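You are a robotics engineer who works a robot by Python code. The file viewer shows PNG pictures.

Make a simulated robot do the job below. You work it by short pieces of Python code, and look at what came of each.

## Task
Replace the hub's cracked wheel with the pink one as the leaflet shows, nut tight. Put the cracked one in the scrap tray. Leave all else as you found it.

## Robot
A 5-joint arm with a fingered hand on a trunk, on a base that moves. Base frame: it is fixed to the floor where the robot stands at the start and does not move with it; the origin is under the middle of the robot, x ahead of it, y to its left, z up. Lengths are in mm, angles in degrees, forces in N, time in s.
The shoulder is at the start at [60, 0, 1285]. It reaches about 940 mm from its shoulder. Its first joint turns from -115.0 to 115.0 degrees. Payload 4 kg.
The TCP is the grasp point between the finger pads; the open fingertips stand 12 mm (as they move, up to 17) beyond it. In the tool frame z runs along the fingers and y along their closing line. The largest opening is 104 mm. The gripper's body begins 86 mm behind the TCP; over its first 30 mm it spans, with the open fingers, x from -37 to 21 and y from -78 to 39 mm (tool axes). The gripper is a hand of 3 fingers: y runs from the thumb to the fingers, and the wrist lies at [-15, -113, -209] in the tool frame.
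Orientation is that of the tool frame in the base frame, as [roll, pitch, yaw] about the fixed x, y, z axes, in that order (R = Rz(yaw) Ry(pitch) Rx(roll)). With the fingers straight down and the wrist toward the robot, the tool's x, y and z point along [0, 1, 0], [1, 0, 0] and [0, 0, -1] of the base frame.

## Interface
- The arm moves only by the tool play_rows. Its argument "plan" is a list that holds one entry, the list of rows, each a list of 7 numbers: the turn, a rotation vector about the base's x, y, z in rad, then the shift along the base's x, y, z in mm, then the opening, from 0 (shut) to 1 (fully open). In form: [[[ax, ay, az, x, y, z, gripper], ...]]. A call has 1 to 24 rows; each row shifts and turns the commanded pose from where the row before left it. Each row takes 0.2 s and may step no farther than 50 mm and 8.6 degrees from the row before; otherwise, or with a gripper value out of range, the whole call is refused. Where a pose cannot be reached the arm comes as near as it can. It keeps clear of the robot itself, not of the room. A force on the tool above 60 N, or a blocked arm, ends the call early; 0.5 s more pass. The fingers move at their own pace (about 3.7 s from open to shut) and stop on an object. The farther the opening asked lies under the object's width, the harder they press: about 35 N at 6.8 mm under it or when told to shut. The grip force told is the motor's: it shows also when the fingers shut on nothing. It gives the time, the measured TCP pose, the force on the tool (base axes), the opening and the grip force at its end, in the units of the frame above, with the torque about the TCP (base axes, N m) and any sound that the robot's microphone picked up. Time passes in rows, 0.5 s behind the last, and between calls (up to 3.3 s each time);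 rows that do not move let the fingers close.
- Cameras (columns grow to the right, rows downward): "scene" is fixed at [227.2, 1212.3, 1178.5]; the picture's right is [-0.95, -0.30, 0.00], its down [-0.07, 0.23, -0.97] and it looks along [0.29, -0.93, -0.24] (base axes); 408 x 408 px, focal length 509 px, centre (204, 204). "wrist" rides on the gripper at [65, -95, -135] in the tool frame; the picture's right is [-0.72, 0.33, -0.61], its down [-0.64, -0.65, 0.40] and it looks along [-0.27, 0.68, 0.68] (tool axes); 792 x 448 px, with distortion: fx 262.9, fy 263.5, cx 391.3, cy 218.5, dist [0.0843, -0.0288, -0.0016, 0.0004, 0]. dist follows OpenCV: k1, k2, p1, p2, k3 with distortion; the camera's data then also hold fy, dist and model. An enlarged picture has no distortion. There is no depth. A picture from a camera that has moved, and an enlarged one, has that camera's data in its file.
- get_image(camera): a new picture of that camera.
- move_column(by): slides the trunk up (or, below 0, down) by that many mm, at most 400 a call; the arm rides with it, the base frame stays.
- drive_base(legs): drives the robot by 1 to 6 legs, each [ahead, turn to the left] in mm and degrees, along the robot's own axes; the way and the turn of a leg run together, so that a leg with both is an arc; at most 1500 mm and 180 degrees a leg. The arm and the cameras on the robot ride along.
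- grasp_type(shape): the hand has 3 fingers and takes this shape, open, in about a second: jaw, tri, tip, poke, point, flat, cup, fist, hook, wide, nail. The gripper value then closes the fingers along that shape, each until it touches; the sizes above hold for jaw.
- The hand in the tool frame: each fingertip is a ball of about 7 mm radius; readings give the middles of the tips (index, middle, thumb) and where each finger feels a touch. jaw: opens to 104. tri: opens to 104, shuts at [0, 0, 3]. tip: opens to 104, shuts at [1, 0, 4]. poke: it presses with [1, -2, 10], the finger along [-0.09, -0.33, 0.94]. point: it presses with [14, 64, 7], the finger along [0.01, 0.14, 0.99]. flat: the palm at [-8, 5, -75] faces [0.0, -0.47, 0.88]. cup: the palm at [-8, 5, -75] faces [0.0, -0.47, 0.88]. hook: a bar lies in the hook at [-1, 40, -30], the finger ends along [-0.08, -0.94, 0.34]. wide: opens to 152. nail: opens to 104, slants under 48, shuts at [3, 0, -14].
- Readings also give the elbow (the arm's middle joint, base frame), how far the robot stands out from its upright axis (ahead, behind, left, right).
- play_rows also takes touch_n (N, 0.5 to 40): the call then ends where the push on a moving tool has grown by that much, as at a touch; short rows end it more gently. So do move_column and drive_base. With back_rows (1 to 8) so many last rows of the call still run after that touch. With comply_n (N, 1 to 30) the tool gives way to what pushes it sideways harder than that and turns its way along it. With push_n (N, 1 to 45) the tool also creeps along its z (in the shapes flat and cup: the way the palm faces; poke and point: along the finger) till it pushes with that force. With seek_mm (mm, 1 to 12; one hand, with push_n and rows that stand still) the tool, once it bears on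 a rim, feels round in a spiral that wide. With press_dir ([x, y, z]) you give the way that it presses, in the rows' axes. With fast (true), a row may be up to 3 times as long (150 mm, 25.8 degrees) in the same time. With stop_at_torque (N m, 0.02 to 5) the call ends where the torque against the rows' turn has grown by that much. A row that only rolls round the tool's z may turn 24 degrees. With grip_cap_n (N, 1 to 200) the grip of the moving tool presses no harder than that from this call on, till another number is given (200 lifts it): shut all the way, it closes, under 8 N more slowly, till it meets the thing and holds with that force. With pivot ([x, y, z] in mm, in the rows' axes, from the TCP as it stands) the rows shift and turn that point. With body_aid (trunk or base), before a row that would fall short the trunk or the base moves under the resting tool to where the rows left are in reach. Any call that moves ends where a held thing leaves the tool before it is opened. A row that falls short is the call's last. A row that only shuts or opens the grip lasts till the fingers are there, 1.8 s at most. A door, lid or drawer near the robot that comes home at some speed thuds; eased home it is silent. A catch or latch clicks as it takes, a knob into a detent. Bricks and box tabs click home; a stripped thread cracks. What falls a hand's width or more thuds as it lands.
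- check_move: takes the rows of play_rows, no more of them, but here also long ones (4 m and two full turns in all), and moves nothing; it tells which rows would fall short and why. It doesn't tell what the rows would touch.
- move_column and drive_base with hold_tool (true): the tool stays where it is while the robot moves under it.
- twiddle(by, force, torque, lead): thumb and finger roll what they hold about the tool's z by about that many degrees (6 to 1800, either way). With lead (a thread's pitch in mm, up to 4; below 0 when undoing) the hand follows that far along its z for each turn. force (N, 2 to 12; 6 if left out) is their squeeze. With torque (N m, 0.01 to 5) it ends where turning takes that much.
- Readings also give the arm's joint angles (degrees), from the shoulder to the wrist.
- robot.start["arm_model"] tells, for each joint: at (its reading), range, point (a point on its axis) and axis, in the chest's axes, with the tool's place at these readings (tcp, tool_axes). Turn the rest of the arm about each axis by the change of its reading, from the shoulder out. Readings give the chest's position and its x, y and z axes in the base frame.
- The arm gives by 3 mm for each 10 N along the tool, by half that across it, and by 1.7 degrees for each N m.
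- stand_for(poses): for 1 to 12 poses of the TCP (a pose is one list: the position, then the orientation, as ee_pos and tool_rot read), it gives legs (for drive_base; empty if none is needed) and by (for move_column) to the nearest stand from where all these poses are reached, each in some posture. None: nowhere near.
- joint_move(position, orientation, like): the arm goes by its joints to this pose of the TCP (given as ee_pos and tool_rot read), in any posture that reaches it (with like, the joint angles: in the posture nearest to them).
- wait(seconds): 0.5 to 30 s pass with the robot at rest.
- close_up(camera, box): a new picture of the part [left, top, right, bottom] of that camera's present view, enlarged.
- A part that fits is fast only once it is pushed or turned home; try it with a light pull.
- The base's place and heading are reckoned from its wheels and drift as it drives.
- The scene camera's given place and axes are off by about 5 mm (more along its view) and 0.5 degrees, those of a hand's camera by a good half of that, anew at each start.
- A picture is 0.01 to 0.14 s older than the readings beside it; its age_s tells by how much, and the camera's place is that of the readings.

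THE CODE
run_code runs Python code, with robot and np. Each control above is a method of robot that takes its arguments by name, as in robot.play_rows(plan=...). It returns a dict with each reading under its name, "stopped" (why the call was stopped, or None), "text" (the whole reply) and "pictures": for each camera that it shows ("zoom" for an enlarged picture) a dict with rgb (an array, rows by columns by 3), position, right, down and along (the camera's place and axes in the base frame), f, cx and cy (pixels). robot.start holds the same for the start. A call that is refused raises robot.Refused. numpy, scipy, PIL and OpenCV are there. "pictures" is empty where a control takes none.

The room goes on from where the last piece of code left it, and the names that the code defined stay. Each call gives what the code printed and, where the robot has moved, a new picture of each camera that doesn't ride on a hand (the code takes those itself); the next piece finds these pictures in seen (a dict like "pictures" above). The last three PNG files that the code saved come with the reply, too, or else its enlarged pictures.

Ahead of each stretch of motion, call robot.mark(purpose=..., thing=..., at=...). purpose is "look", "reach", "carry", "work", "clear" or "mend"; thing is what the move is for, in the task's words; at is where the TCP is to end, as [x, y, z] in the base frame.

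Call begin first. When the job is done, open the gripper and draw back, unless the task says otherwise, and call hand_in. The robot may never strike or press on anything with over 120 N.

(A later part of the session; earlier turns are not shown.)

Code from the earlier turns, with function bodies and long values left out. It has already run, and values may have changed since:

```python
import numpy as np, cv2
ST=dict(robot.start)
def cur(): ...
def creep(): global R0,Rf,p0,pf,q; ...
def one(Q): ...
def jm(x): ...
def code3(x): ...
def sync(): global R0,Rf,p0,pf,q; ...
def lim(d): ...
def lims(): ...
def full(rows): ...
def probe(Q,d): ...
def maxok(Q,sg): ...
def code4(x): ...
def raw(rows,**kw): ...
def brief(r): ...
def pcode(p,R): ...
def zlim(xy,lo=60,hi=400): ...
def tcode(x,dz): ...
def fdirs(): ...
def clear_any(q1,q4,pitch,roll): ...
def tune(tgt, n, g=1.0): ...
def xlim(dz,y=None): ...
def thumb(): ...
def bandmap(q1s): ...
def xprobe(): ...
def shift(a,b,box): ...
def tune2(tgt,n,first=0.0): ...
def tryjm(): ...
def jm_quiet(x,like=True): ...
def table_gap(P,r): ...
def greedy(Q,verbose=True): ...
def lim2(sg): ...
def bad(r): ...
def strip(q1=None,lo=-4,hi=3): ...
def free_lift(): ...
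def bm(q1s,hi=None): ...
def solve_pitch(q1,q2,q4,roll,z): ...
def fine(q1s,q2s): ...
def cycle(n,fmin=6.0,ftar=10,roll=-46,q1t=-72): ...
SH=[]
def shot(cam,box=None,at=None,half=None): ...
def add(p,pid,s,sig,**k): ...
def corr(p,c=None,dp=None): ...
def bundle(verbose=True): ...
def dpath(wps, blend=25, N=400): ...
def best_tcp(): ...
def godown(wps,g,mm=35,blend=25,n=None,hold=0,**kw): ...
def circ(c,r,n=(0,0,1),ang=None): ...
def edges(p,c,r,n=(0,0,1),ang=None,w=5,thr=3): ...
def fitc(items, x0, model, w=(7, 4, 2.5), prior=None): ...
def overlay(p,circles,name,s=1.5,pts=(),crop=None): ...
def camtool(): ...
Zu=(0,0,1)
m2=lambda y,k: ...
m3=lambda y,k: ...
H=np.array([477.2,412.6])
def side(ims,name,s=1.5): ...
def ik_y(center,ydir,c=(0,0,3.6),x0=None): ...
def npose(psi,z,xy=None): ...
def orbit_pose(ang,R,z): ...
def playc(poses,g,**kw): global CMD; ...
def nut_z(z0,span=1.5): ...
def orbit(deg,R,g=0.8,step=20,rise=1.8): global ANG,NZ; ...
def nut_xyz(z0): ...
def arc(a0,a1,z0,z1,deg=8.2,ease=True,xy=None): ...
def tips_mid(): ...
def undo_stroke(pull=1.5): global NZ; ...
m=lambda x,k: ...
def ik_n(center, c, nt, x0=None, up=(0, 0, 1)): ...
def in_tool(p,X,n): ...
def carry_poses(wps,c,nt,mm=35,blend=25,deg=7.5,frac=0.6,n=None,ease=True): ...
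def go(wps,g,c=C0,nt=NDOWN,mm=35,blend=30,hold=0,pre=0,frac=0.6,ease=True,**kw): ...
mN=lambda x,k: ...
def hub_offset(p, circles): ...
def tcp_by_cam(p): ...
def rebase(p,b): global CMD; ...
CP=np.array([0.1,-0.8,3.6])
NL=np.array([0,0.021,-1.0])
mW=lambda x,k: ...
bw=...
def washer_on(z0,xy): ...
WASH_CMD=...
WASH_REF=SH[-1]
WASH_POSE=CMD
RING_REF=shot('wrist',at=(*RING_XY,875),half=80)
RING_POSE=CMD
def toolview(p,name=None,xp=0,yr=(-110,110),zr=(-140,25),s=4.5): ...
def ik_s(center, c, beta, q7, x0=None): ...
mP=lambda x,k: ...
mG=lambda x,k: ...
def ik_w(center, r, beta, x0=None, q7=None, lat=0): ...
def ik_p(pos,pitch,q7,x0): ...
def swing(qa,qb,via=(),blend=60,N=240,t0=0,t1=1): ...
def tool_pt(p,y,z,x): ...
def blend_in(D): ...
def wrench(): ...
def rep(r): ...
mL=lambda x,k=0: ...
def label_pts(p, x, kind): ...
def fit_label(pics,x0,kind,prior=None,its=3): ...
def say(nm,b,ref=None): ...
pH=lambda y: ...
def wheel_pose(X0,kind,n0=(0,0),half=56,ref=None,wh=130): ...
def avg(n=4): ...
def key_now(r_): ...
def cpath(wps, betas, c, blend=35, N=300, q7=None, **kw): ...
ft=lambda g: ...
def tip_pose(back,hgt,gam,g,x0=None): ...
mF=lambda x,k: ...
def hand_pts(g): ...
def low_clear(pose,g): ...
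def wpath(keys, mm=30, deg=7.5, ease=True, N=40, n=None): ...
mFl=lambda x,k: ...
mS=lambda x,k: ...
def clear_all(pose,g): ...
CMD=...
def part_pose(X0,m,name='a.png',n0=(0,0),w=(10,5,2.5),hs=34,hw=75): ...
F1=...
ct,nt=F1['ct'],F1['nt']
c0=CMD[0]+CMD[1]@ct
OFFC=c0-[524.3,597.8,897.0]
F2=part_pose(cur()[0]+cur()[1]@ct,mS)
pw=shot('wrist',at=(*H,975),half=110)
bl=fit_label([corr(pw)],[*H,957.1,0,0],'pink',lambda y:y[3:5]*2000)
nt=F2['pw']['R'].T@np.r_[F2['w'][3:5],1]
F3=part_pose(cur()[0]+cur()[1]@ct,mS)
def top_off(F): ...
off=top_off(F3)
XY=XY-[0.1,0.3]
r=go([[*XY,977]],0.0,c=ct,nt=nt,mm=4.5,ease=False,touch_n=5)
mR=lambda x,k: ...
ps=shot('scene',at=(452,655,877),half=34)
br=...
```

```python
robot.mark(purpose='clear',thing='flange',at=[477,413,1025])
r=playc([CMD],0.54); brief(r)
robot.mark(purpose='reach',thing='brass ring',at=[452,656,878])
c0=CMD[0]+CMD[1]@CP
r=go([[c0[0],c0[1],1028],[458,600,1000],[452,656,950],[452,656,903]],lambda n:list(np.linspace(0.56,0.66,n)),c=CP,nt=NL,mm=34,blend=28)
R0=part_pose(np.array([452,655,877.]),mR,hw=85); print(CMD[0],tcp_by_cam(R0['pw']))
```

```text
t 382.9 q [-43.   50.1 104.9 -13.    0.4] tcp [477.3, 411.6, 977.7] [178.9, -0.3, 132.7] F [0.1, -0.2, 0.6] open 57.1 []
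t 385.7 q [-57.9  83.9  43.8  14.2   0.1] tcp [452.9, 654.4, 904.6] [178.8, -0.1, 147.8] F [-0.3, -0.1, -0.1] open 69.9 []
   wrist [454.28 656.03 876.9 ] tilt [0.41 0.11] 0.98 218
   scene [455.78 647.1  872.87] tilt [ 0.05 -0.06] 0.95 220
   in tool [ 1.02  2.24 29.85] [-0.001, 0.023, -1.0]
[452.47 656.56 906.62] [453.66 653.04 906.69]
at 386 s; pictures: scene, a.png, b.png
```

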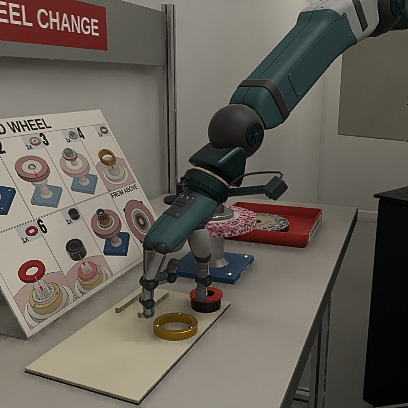

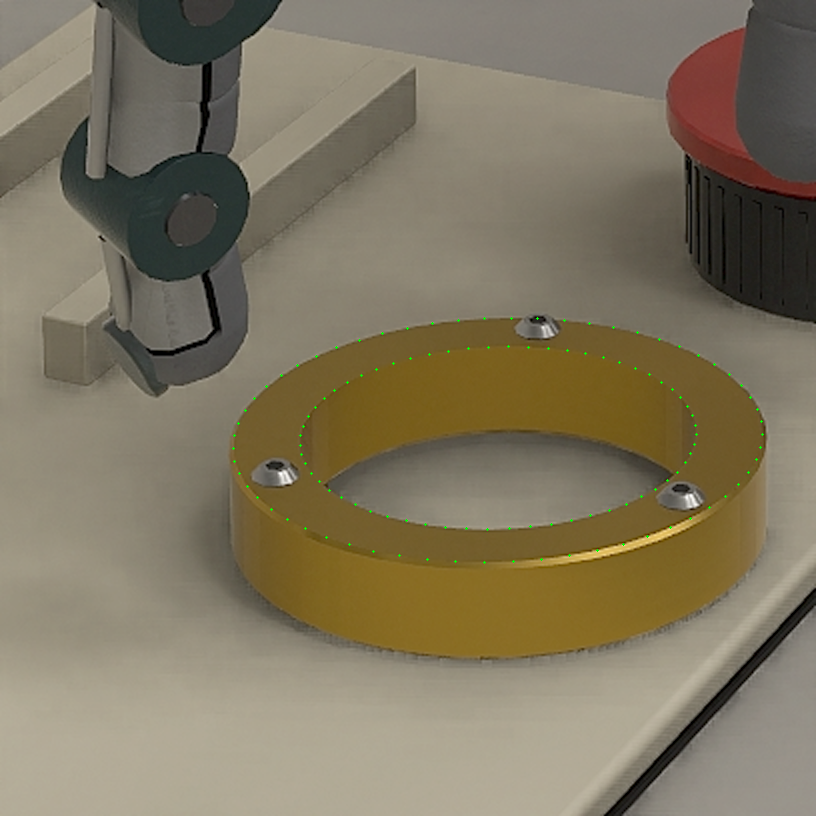

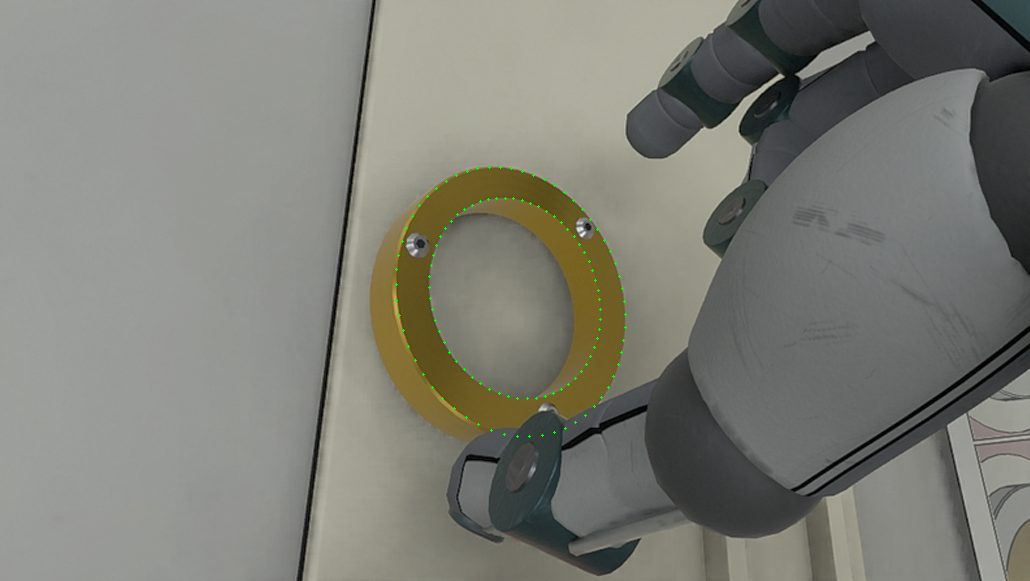

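```python
b=fitc([(corr(R0['ps']),0,None),(corr(R0['ps']),1,None),(corr(R0['pw']),0,None),(corr(R0['pw']),1,None)],[452.5,655.5,877.5,0,0,21.4,28.6],mW,w=(14,7,3,2.5)); print(b)
print(R0['pw']['R'].T@(b[0][:3]-tcp_by_cam(R0['pw'])))
try:
    pr=[p for p in (RING_REF if isinstance(RING_REF,(list,tuple)) else [RING_REF]) if isinstance(p,dict)]
    for p in pr:
        if p['cam']=='wrist':
            m2=lambda x,k:((x[0],x[1],x[2]),b[0][5+k],(x[3],x[4],1))
            b2=fitc([(corr(p),0,None),(corr(p),1,None)],b[0][:5],m2,w=(16,8,3,2.5)); print('at release',b2,p['R'].T@(b2[0][:3]-tcp_by_cam(p)),p['tips'])
except Exception as e: print(e)
```

```text
(array([452.35, 656.04, 877.7 ,   0.  ,   0.  ,  21.28,  28.31]), 0.7760736196319018, 326)
[ 2.65  1.23 29.03]
at release (array([449.66, 655.41, 883.49,   0.01,   0.01]), 0.89937106918239, 159) [-0.81 -2.81 -2.88] [[  0.3  30.9   3.8]
 [ -8.3  -1.6 -59.3]
 [  0.2 -34.7   3.3]]
at 386 s; pictures: none, as the robot has not moved
```

```python
mR=lambda x,k:((x[0],x[1],x[2]),(21.3,28.42)[k],(x[3],x[4],1))
X=CMD[0]+CMD[1]@[2.2,1.45,29.2]; print(X)
r=go([[X[0],X[1],890],X-[0,0,2.4]],0.66,c=CP,nt=NL,mm=11,blend=6)
R1=part_pose(np.array([452.5,656,877.3]),mR,hw=85); print(ST['fingertips'],r.get('touch'))
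```

```text
[451.7  659.48 877.45]
t 386.9 q [-58.1  90.   35.9  16.    0.3] tcp [450.8, 657.4, 879.5] [178.8, -0.1, 147.9] F [0.1, -0.6, 0.4] open 70.0 []
   wrist [452.12 657.69 877.63] tilt [-0.05 -0.38] 0.92 184
   scene [451.67 657.59 878.54] tilt [ 0.08 -0.12] 0.97 219
   in tool [-1.22 -1.32  1.33] [-0.001, 0.017, -1.0]
[[0.3, 41.1, 4.1], [-10.0, -4.4, -47.0], [-0.1, -42.0, 2.6]] None
at 387 s; pictures: scene, a.png, b.png
```

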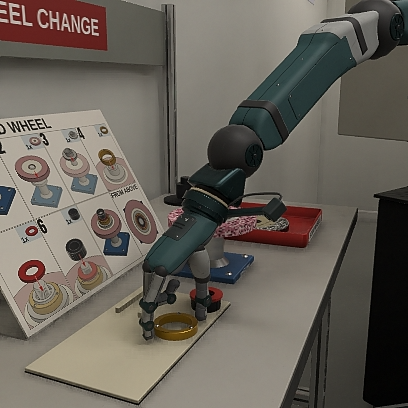

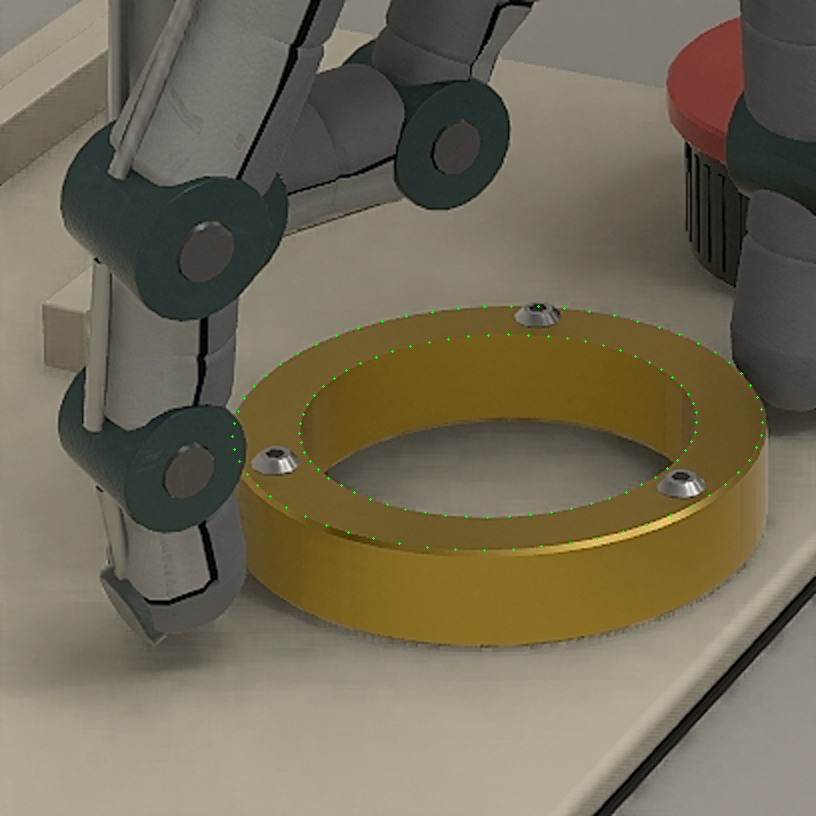

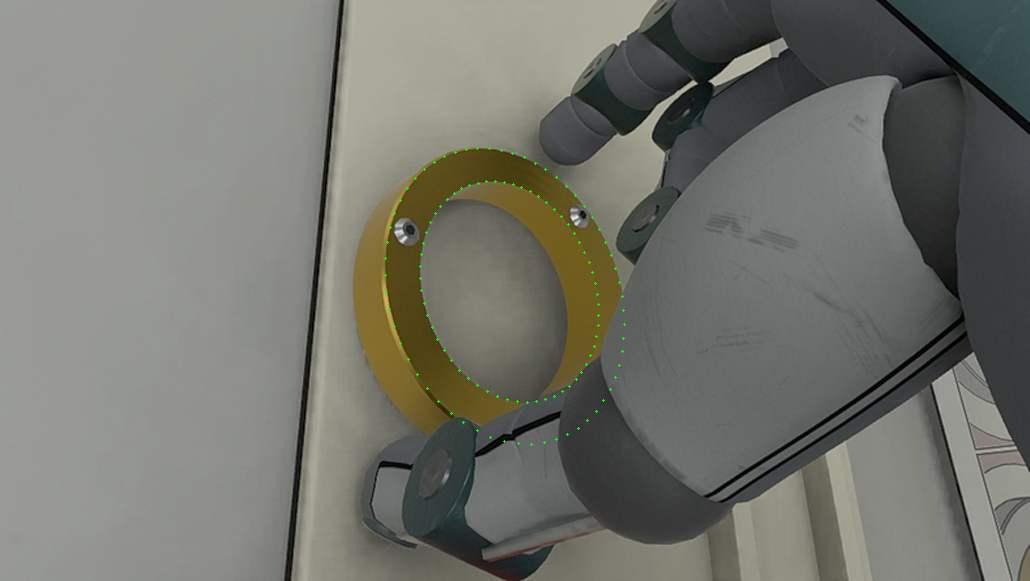

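```python
T=(CMD[0]+CMD[1]@[-1.0,-0.2,0.5],CMD[1])
r=playc([T,T,T],[0.62,0.0,0.0],grip_cap_n=12); rep(r)
R2=part_pose(R1['w'][:3],mR,hw=85)
if r.get('touch') and r['touch'][0] and r['touch'][2] and np.abs(R2['s'][3:5]).max()<0.05:
    robot.mark(purpose='carry',thing='brass ring',at=[477,413,977])
    ct,nt=R2['ct'],R2['nt']; c0=CMD[0]+CMD[1]@ct
    r=go([c0+[0,0,70],[462,560,1025],[H[0],H[1]+1,1025],[H[0]-.4,H[1]+1,1011]],0.0,c=ct,nt=nt,mm=28,blend=35); rep(r)
    R3=part_pose(cur()[0]+cur()[1]@ct,mR,hw=85); off=top_off(R3); print(off)
```

```text
t 388.8 q [-58.   90.   36.1  15.9   0.2] tcp [452.1, 657.2, 878.3] beta -88.8 | F(h,l,z) [-1.3  0.6 -0.3] mean [-0.4  0.1  0.5] M [-0.    0.02 -0.05] | open 50.1 grip 12.5 None
   tips [[0.6, 30.6, 4.5], [-8.9, -2.9, -53.9], [-0.2, -35.6, 3.3]] touch [[0.3, 26.4, 4.0], None, [1.6, -32.3, 4.2]] []
   wrist [450.43 655.53 878.52] tilt [0.34 0.12] 0.93 159
   scene [451.12 655.51 878.23] tilt [ 0.09 -0.08] 0.93 198
   in tool [ 0.03 -3.41 -0.19] [-0.003, 0.023, -1.0]
t 392.2 q [-43.2  45.9 105.6  -9.8  -0.2] tcp [480.3, 415.5, 1010.6] [178.7, 0.2, 133.4] F [-0.5, 0.2, -0.6] open 49.5 []
t 392.2 q [-43.2  45.9 105.6  -9.8  -0.2] tcp [480.3, 415.5, 1010.6] beta -88.7 | F(h,l,z) [-0.3  0.4 -0.6] mean None M [ 0.03 -0.01 -0.01] | open 49.5 grip 11.2 None
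   tips [[0.6, 30.6, 4.5], [-9.1, -3.5, -59.6], [-0.2, -35.6, 3.3]] touch [[-0.8, 26.1, 3.8], None, [0.9, -30.8, 3.1]] []
   wrist [ 478.66  412.3  1011.28] tilt [ 0.09 -0.06] 0.9 164
   scene [ 478.52  412.3  1009.48] tilt [-0.07 -0.06] 0.9 189
   in tool [-0.48 -2.73 -0.13] [-0.004, 0.022, -1.0]
   spindle top (array([476.95, 412.27]), 0.7971014492753623, 69)
[1.71 0.03]
at 392 s; pictures: scene, a.png, b.png, c.png
```

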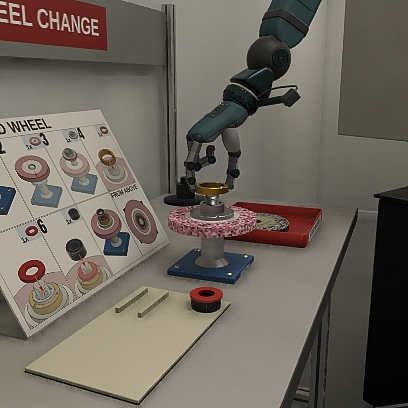

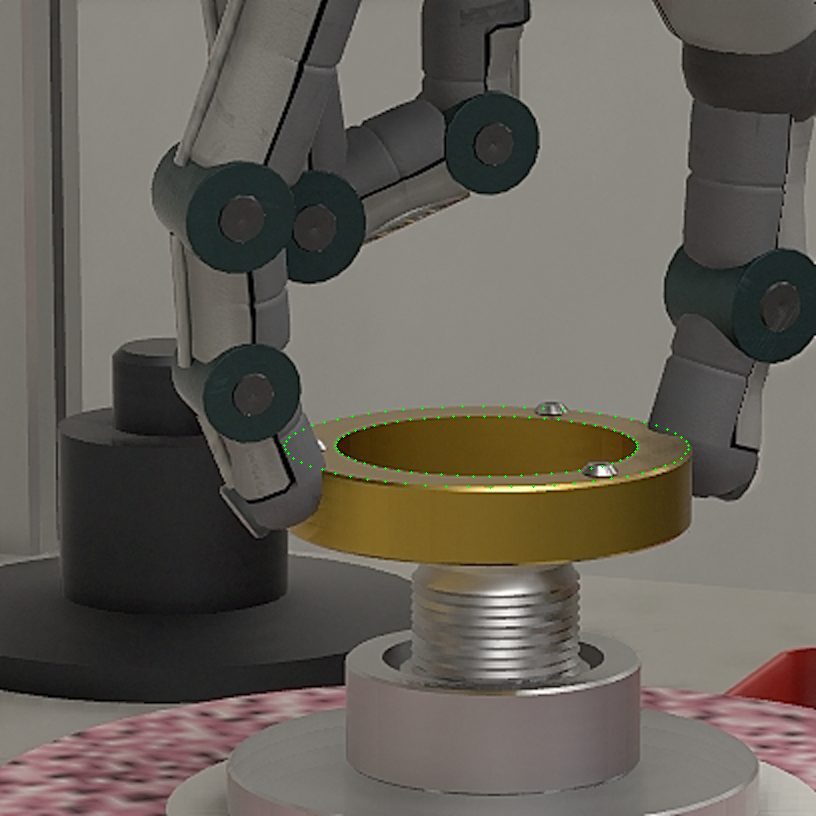

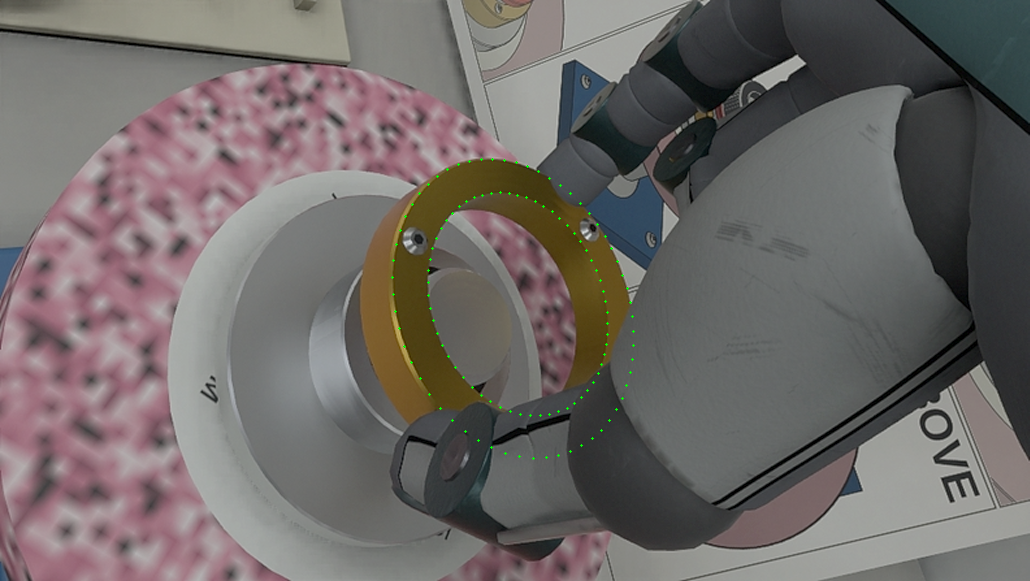

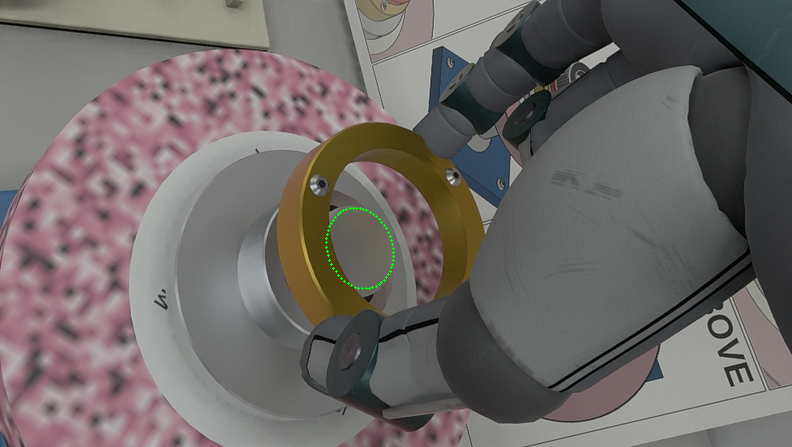

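```python
XY=np.array([H[0]-.4-1.2,H[1]+1-0.2])
r=go([[*XY,995]],0.0,c=ct,nt=nt,mm=7)
R4=part_pose(cur()[0]+cur()[1]@R3['ct'],mR,hw=85); off=top_off(R4); print(off)
dz=R4['w'][2]-R4['s'][2]; m=lambda x,k:((x[0],x[1],(964.3,957.1)[k]+dz),(x[2],46.87)[k],Zu)
b=fitc([(corr(R4['pw']),0,None),(corr(R4['pw']),1,None)],[*H,37.5],m,w=(8,4,2.5)); print(b,R4['w'][:2]-b[0][:2]); overlay(corr(R4['pw']),[m(b[0],0),m(b[0],1),((*b[0][:2],993.74+dz),10.48,Zu)],'c.png',1.3)
```

```text
t 393.3 q [-43.3  47.9 105.3 -11.6  -0.2] tcp [477.6, 414.7, 994.0] [178.7, 0.2, 133.4] F [0.2, -0.4, -1.7] open 49.5 []
   wrist [475.68 412.34 995.22] tilt [0.04 0.13] 0.91 162
   scene [476.83 412.34 993.35] tilt [-0.19  0.06] 0.85 206
   in tool [-0.53 -2.62  0.03] [-0.001, 0.023, -1.0]
   spindle top (array([475.62, 412.84]), 0.9361702127659575, 94)
[ 0.06 -0.5 ]
(array([476.12, 412.8 ,  37.39]), 0.7483870967741936, 155) [-0.44 -0.45]
at 393 s; pictures: scene, a.png, b.png, c.png
```

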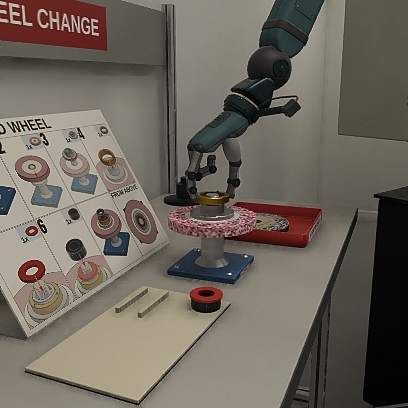

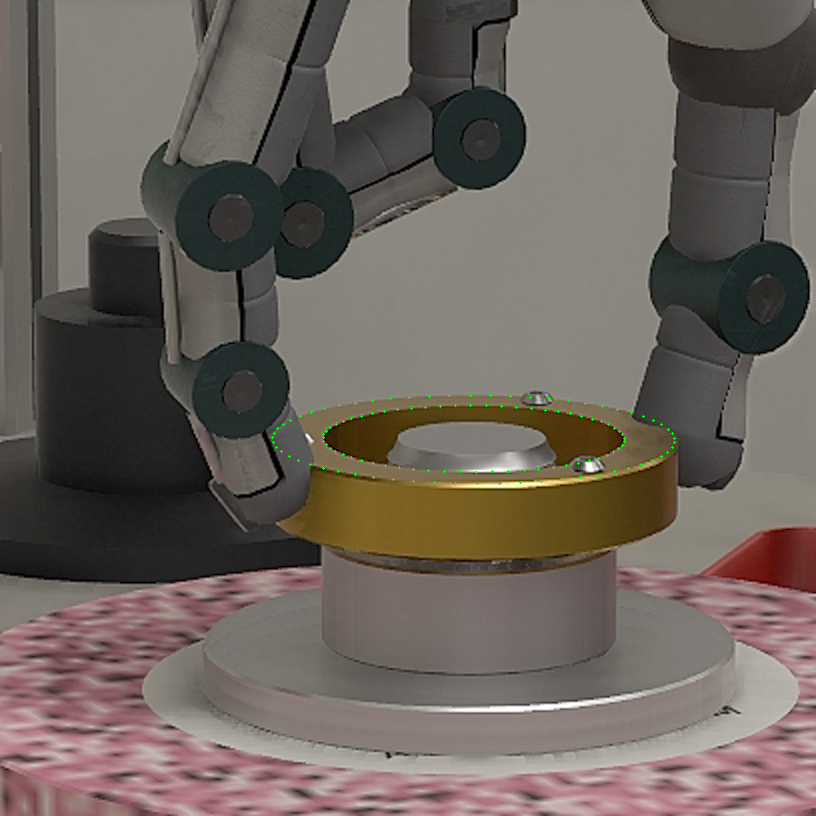

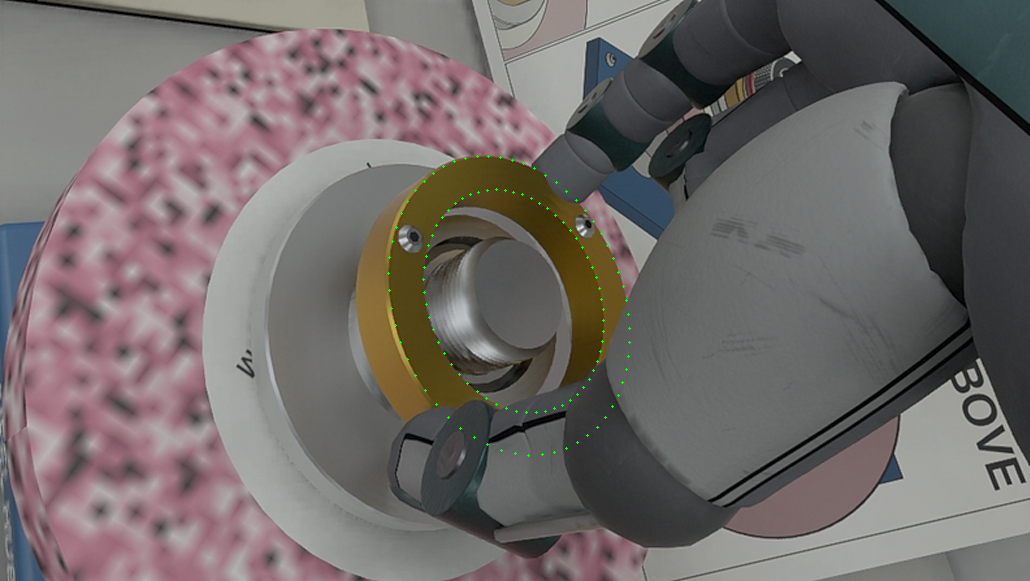

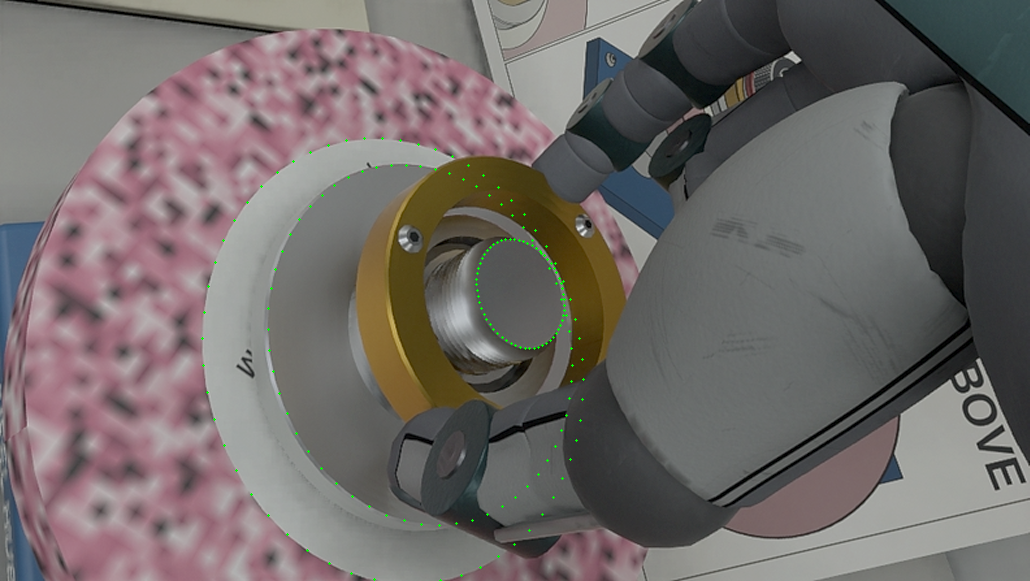

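```python
XY=XY+[0.25,0.45]
r=go([[*XY,993],[*XY,973.5]],0.0,c=ct,nt=nt,mm=3.5,blend=1,ease=False,touch_n=3.5); rep(r)
R5=part_pose(cur()[0]+cur()[1]@R4['ct'],mR,hw=85)
print(bw, WASH_POSE, WASH_CMD, type(WASH_REF))
```

```text
STOPPED: stopped in row 7: the force on the tool changed by as much as was asked; the commanded pose now lies on the row's line, as far along as the tool got
t 395.5 q [-43.3  50.6 104.3 -13.2  -0.1] tcp [477.5, 415.3, 975.4] [178.7, 0.2, 133.4] F [0.0, -0.2, 0.4] open 49.6 ["stopped in row 7: the force on the tool changed by as much as was asked; the commanded pose now lies on the row's line, as far along as the tool got"]
t 395.5 q [-43.3  50.6 104.3 -13.2  -0.1] tcp [477.5, 415.3, 975.4] beta -88.7 | F(h,l,z) [-0.1 -0.2  0.4] mean None M [-0.01  0.03 -0.05] | open 49.6 grip 12.3 stopped in row 7: the force on the tool changed by as much as was asked; the commanded pose now lies on the row's line, as far along as the tool got
   tips [[0.6, 30.6, 4.5], [-9.1, -3.5, -59.6], [-0.2, -35.6, 3.3]] touch [[-0.7, 25.9, 4.0], None, [-0.1, -30.6, 3.1]] []
   wrist [477.46 412.31 974.03] tilt [ 0.28 -0.82] 0.73 124
   scene [474.56 420.13 976.73] tilt [-0.92 -0.39] 0.52 187
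   in tool [-0.64 -1.27  1.35] [-0.007, 0.011, -1.0]
(array([ 477.43,  412.59, 1004.2 ,   -0.01,    0.01,   12.23,   23.77]), 0.7846153846153846, 325) (array([437.49, 575.62, 886.83]), array([[-0.82,  0.57,  0.01],
       [ 0.57,  0.82,  0.02],
       [ 0.  ,  0.02, -1.  ]])) [437.   575.08 883.22] <class 'dict'>
at 395 s; pictures: scene, a.png, b.png
```

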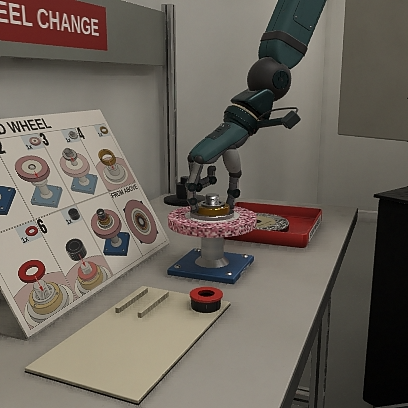

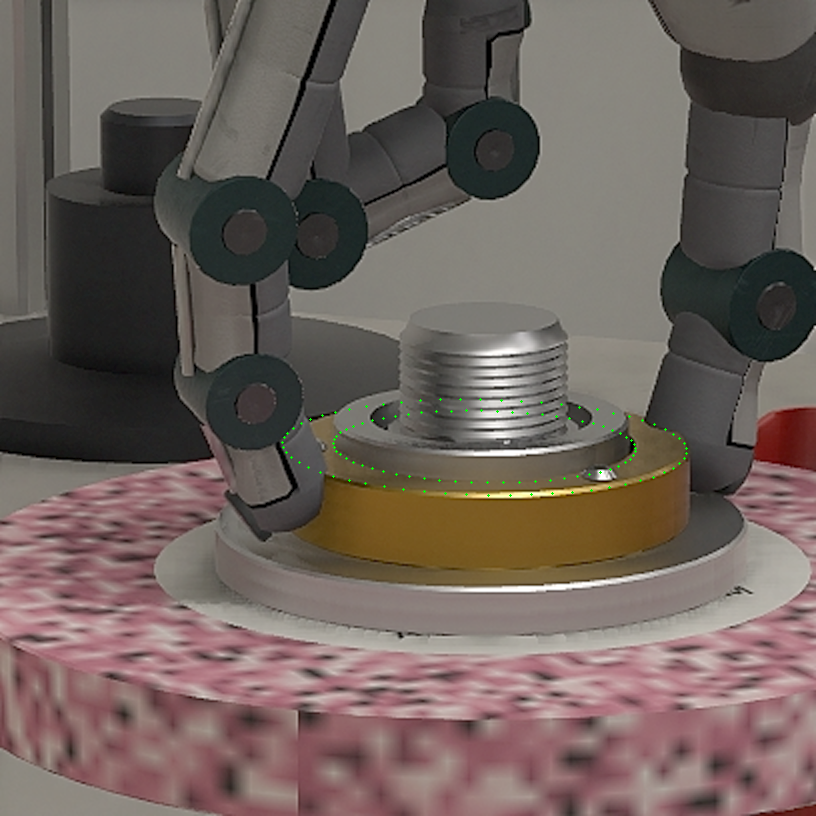

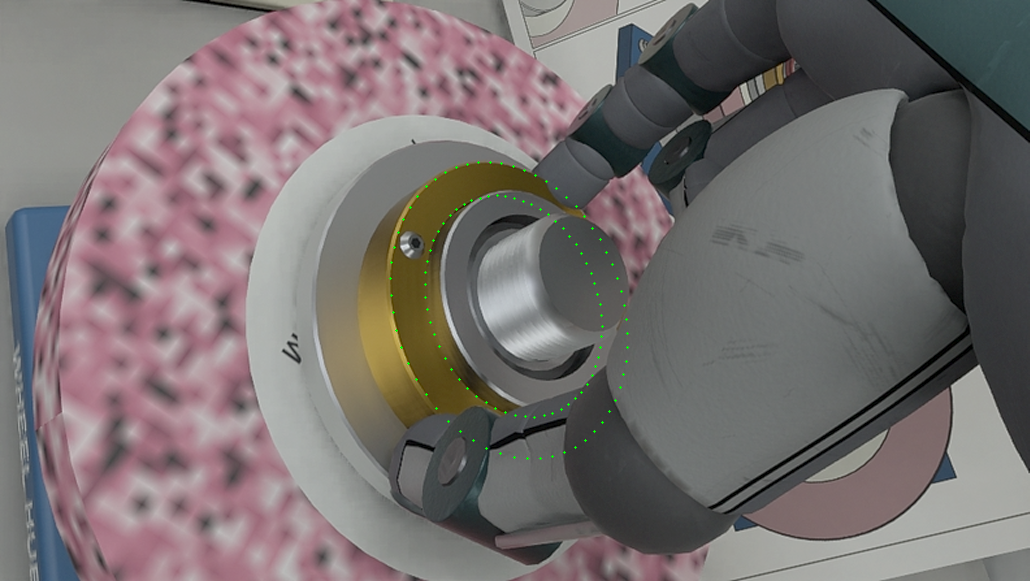

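```python
mWa=lambda x,k:((x[0],x[1],x[2]),(12.23,23.77)[k],(x[3],x[4],1))
print(WASH_REF.keys())
for i in range(50,61):
    p=SH[i]
    if p['cam']=='wrist' and 'dist' not in p:
        X0=tcp_by_cam(p)+p['R']@[0,-0.8,1.8]; b=fitc([(corr(p),0,None),(corr(p),1,None)],np.r_[X0,0,0],mWa,w=(14,7,3,2.5)); print(i,p['tcp'],p['R'].T@(b[0][:3]-tcp_by_cam(p)),np.degrees(b[0][3:5]),b[1:],p['tips'][[0,2]].tolist())
robot.mark(purpose='clear',thing='brass ring',at=[477,415,1025])
r=playc([CMD],0.66); brief(r)
robot.mark(purpose='reach',thing='red washer',at=[437,576,887])
c0=CMD[0]+CMD[1]@CP
r=go([[c0[0],c0[1],1028],[442,555,1010],[436.3,577.5,960],[436.3,577.5,901]],lambda n:[0.66]*3+list(np.linspace(0.66,0.55,n-3)),c=CP,nt=NL,mm=32,blend=28)
W0=part_pose(np.array([436.5,576,885.6]),mWa); print(CMD[0],tcp_by_cam(W0['pw']),ST['fingertips'])
ps=shot('scene',at=(*H,975),half=34); side([ps],'c.png',2)
```

```text
dict_keys(['position', 'right', 'down', 'along', 'f', 'cx', 'cy', 'age_s', 'rgb', 'cam', 'tcp', 'R', 'tips', 'q', 'chest'])
50 [ 476.5  412.  1001.4] [ 0.86 -3.47  2.09] [-5.54 -5.1 ] (0.48717948717948717, 117) [[1.2, 13.9, 2.0], [0.2, -16.5, 0.8]]
52 [478.2 412.2 985.1] [ 1.5  -1.04  1.34] [-0.39  0.73] (0.7323943661971831, 142) [[0.1, 27.7, 4.0], [-0.8, -28.9, 3.1]]
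55 [ 479.3  413.9 1007.1] [ 1.16 -0.55  1.86] [0.12 0.3 ] (0.8609625668449198, 187) [[0.8, 27.3, 4.3], [1.4, -29.3, 2.9]]
57 [435.2 576.5 893.5] [ 1.42 -0.57  2.07] [0.32 0.72] (0.8571428571428571, 196) [[0.8, 27.3, 4.3], [1.4, -29.3, 2.9]]
59 [437.6 575.6 887.7] [ 1.29 -0.59  1.44] [0.47 0.3 ] (0.883248730964467, 197) [[0.8, 27.3, 4.3], [1.4, -29.3, 2.9]]
60 [479.9 411.9 992.7] [ 0.49 -0.33 -0.03] [-0.27 -2.24] (0.5294117647058824, 136) [[-0.1, 40.3, 3.8], [0.3, -42.7, 2.2]]
t 396.8 q [-43.3  50.6 104.3 -13.2  -0.1] tcp [477.5, 415.3, 975.3] [178.7, 0.2, 133.4] F [1.3, 0.1, 0.4] open 70.7 []
t 399.4 q [-55.6  70.9  73.   -1.8   0. ] tcp [436.5, 577.0, 904.1] [179.1, 0.0, 145.7] F [-0.2, 0.1, 0.5] open 57.9 []
   wrist [436.37 576.06 886.91] tilt [0.7  0.44] 0.87 202
   scene [437.39 571.33 884.74] tilt [ 0.04 -0.31] 0.91 209
   in tool [-0.56 -1.39 17.67] [-0.005, 0.02, -1.0]
[436.79 578.04 904.62] [436.53 577.29 904.6 ] [[-0.3, 35.2, 4.7], [-8.4, -3.4, -46.1], [-0.8, -36.7, 3.2]]
at 399 s; pictures: scene, a.png, b.png, c.png
```

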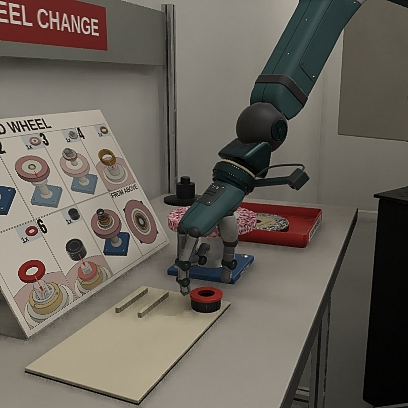

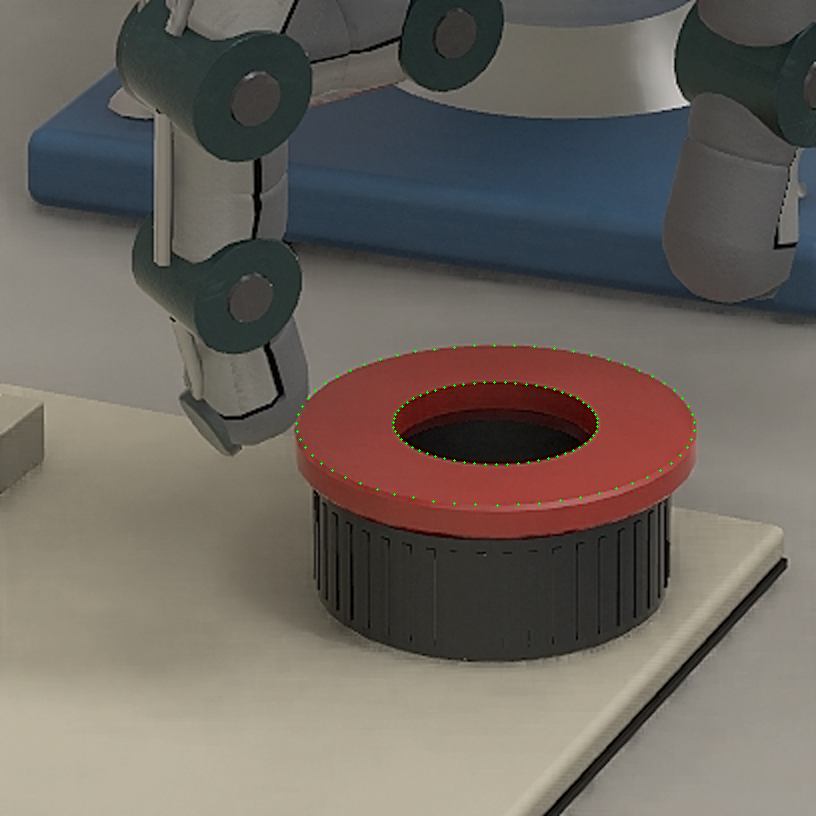

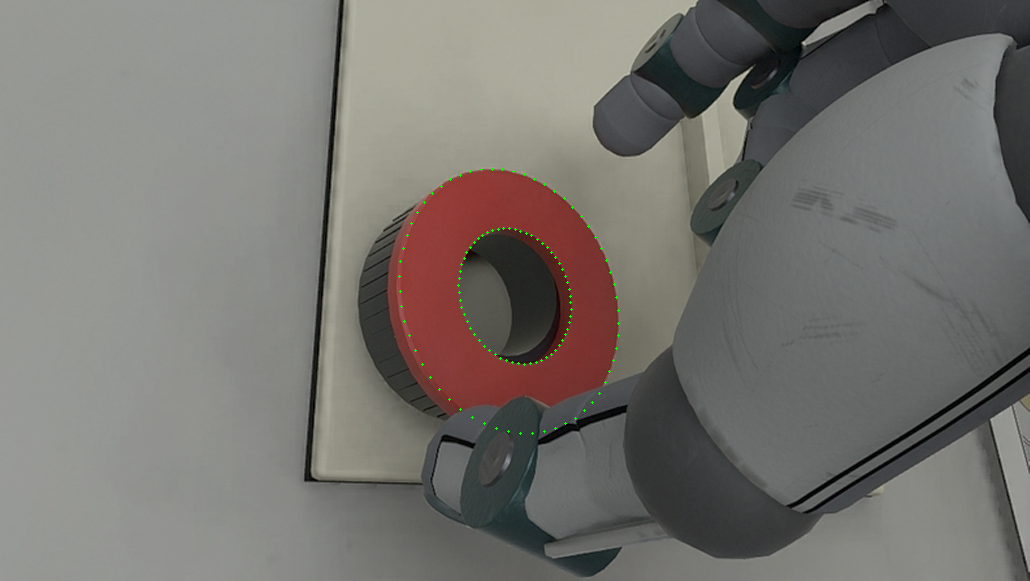

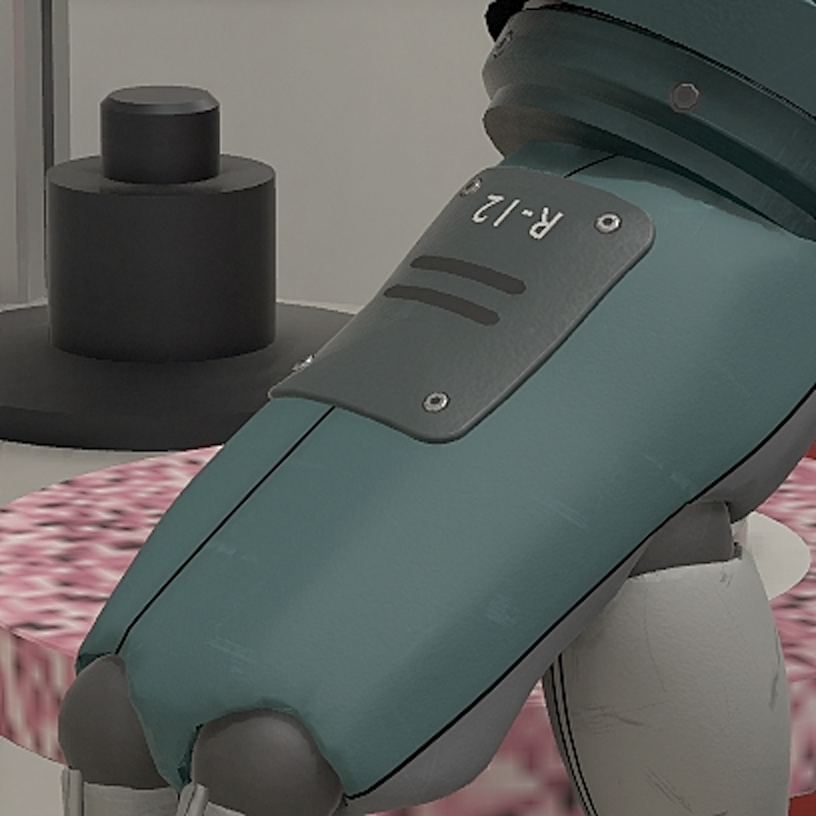

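```python
X=CMD[0]+CMD[1]@W0['ct']; REFW=np.array([0.9,-0.7,1.6])
r=go([X+[0,0,7],X],0.55,c=REFW,nt=NL,mm=8,blend=4)
W1=part_pose(W0['w'][:3],mWa); print(ST['fingertips'],r.get('touch'))
```

```text
t 400.7 q [-55.5  73.3  71.2  -2.4  -0.2] tcp [438.0, 576.0, 888.8] [179.1, 0.2, 145.6] F [-0.2, -1.2, -0.4] open 58.0 []
   wrist [436.65 575.72 887.13] tilt [0.49 0.23] 0.9 205
   scene [436.68 573.5  885.74] tilt [ 0.04 -0.41] 0.92 211
   in tool [ 1.41 -0.89  1.78] [-0.008, 0.017, -1.0]
[[-0.3, 35.2, 4.7], [-8.4, -3.4, -46.1], [-0.8, -36.7, 3.2]] None
at 401 s; pictures: scene, a.png, b.png
```

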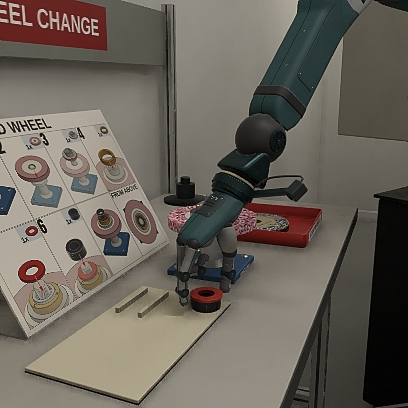

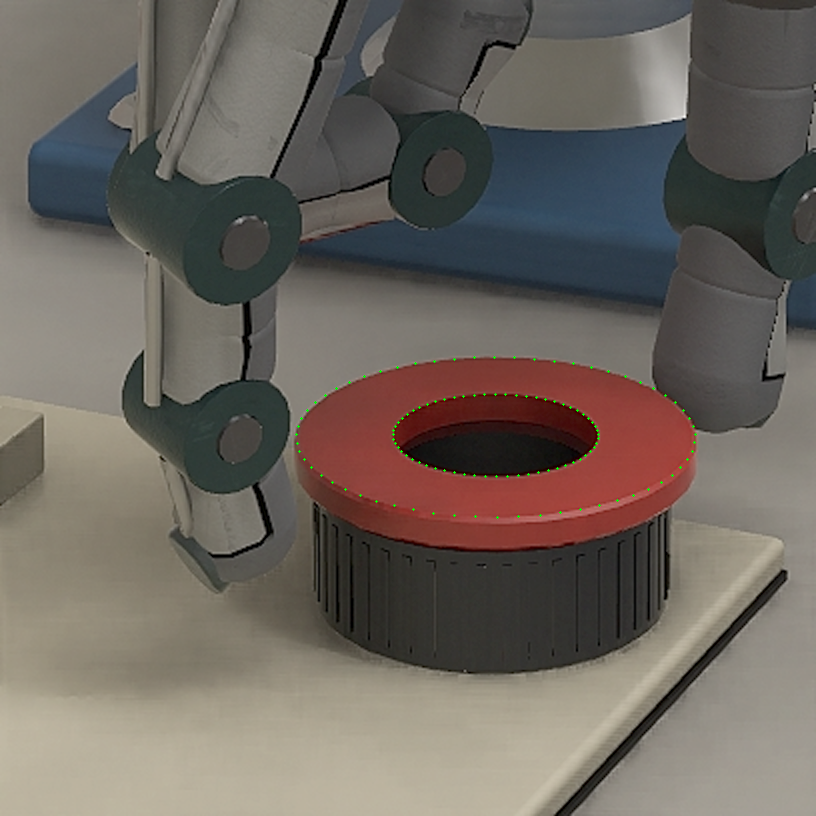

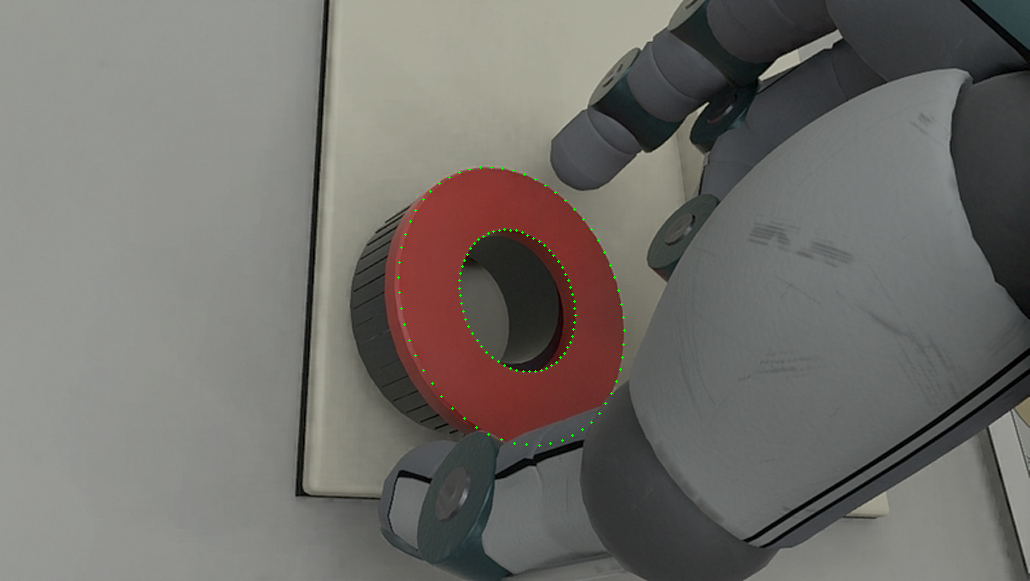

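```python
T=(CMD[0]+CMD[1]@[0.4,0,0.5],CMD[1])
r=playc([T,T,T],[0.52,0.0,0.0],grip_cap_n=9); rep(r)
W2=part_pose(W1['w'][:3],mWa)
```

```text
t 402.4 q [-55.5  73.4  71.1  -2.4  -0.2] tcp [438.7, 576.9, 888.0] beta -89.1 | F(h,l,z) [ 0.  -0.6 -1.1] mean [-0.1 -0.  -0. ] M [-0.02  0.01 -0.03] | open 40.6 grip 9.0 None
   tips [[-0.5, 27.0, 4.4], [-8.3, -3.8, -53.2], [-0.1, -29.4, 2.7]] touch [[0.4, 21.2, 3.4], None, [0.6, -23.5, 2.4]] []
   wrist [436.61 576.03 887.22] tilt [0.47 0.06] 0.86 196
   scene [436.03 576.01 886.78] tilt [ 0.06 -0.51] 0.92 186
   in tool [ 2.16 -0.54  0.99] [-0.01, 0.015, -1.0]
at 402 s; pictures: scene, a.png, b.png
```

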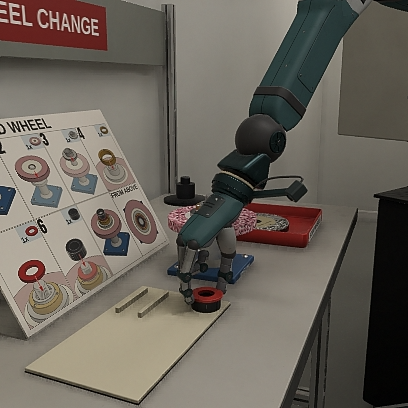

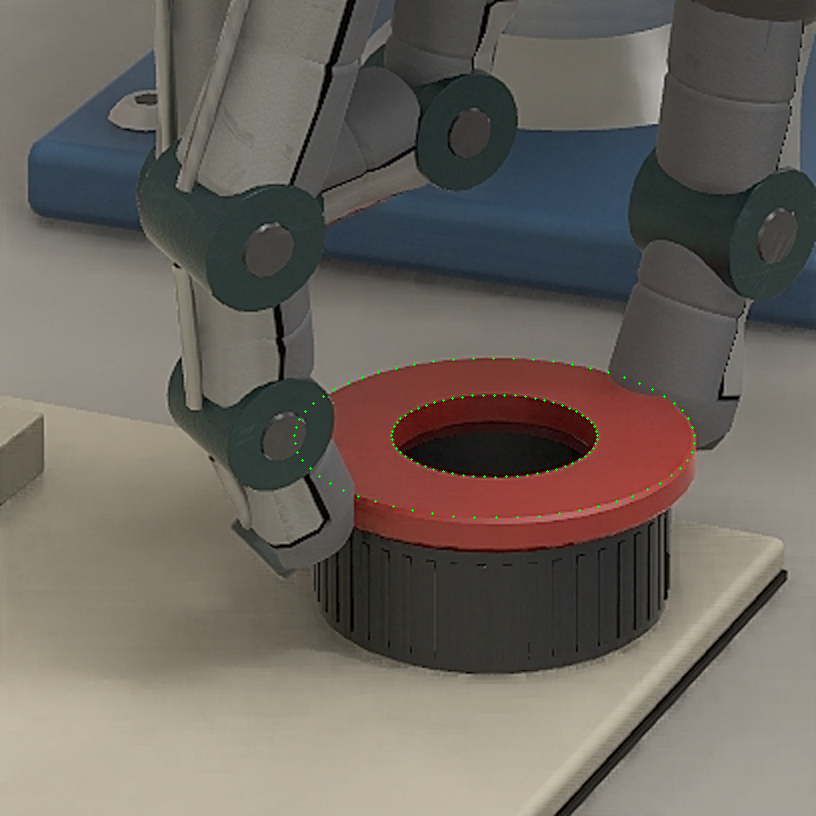

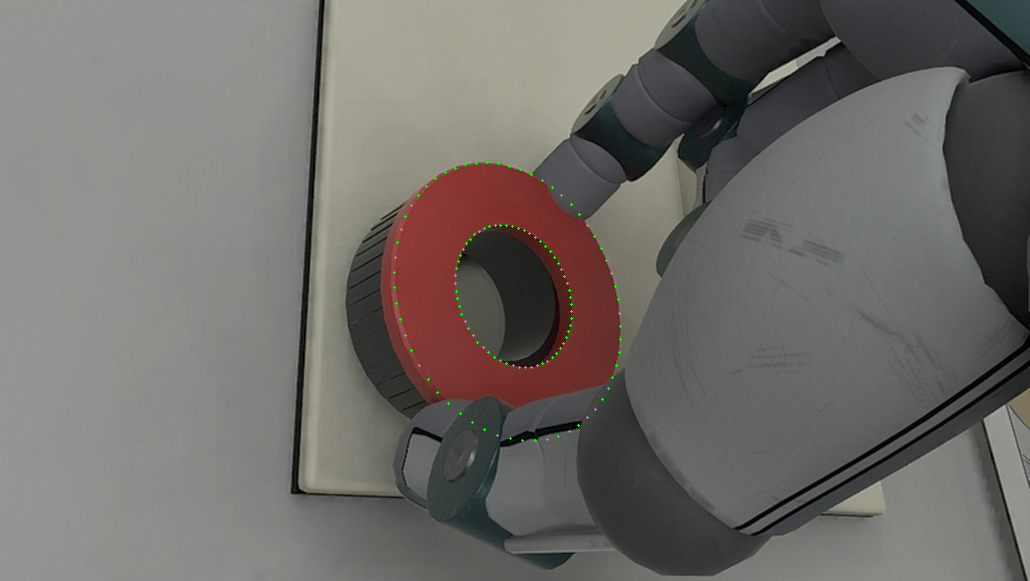

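```python
robot.mark(purpose='carry',thing='red washer',at=[478,413,985])
ct,nt=W2['ct'],np.array(NL,float); c0=CMD[0]+CMD[1]@ct
r=go([c0+[0,0,10]],0.0,c=ct,nt=nt,mm=6,ease=False)
W3=part_pose(cur()[0]+cur()[1]@ct,mWa)
if np.linalg.norm(W3['ct']-ct)<2 and np.abs(W3['w'][3:5]).max()<0.07:
    ct=W3['ct']
    r=go([c0+[0,0,90],[448,530,1018],[H[0]-1,H[1]+1,1018],[H[0]-1,H[1]+1,1003]],0.0,c=ct,nt=nt,mm=26,blend=32); rep(r)
    W4=part_pose(cur()[0]+cur()[1]@ct,mWa); off=top_off(W4); print(off)
```

```text
t 403.2 q [-55.5  72.   72.1  -2.   -0.2] tcp [438.7, 576.7, 898.1] [179.1, 0.2, 145.6] F [0.5, 0.1, 0.5] open 40.6 []
   wrist [436.69 576.87 896.63] tilt [-0.39  0.78] 0.88 191
   scene [438.1  571.24 894.04] tilt [-1.08  0.52] 0.82 191
   in tool [ 1.93 -0.57  0.88] [0.014, 0.018, -1.0]
t 406.0 q [-43.1  46.5 105.9 -10.5  -0.4] tcp [478.9, 413.2, 1004.0] [179.0, 0.3, 133.5] F [1.2, -0.8, -0.5] open 40.5 []
t 406.0 q [-43.1  46.5 105.9 -10.5  -0.4] tcp [478.9, 413.2, 1004.0] beta -89.0 | F(h,l,z) [ 0.7 -1.3 -0.5] mean None M [-0.04 -0.   -0.02] | open 40.5 grip 9.0 None
   tips [[-0.5, 27.0, 4.4], [-8.9, -3.5, -59.0], [-0.1, -29.4, 2.7]] touch [[0.3, 21.7, 4.2], None, [-0.1, -23.6, 2.9]] []
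   wrist [ 477.61  412.81 1002.05] tilt [-0.65  0.77] 0.86 190
   scene [ 476.25  412.81 1001.99] tilt [-1.48  0.59] 0.79 214
   in tool [ 1.52 -0.55  0.65] [0.016, 0.012, -1.0]
   spindle top (array([477.99, 412.95]), 0.9074074074074074, 54)
[-0.38 -0.14]
at 406 s; pictures: scene, a.png, b.png, c.png
```

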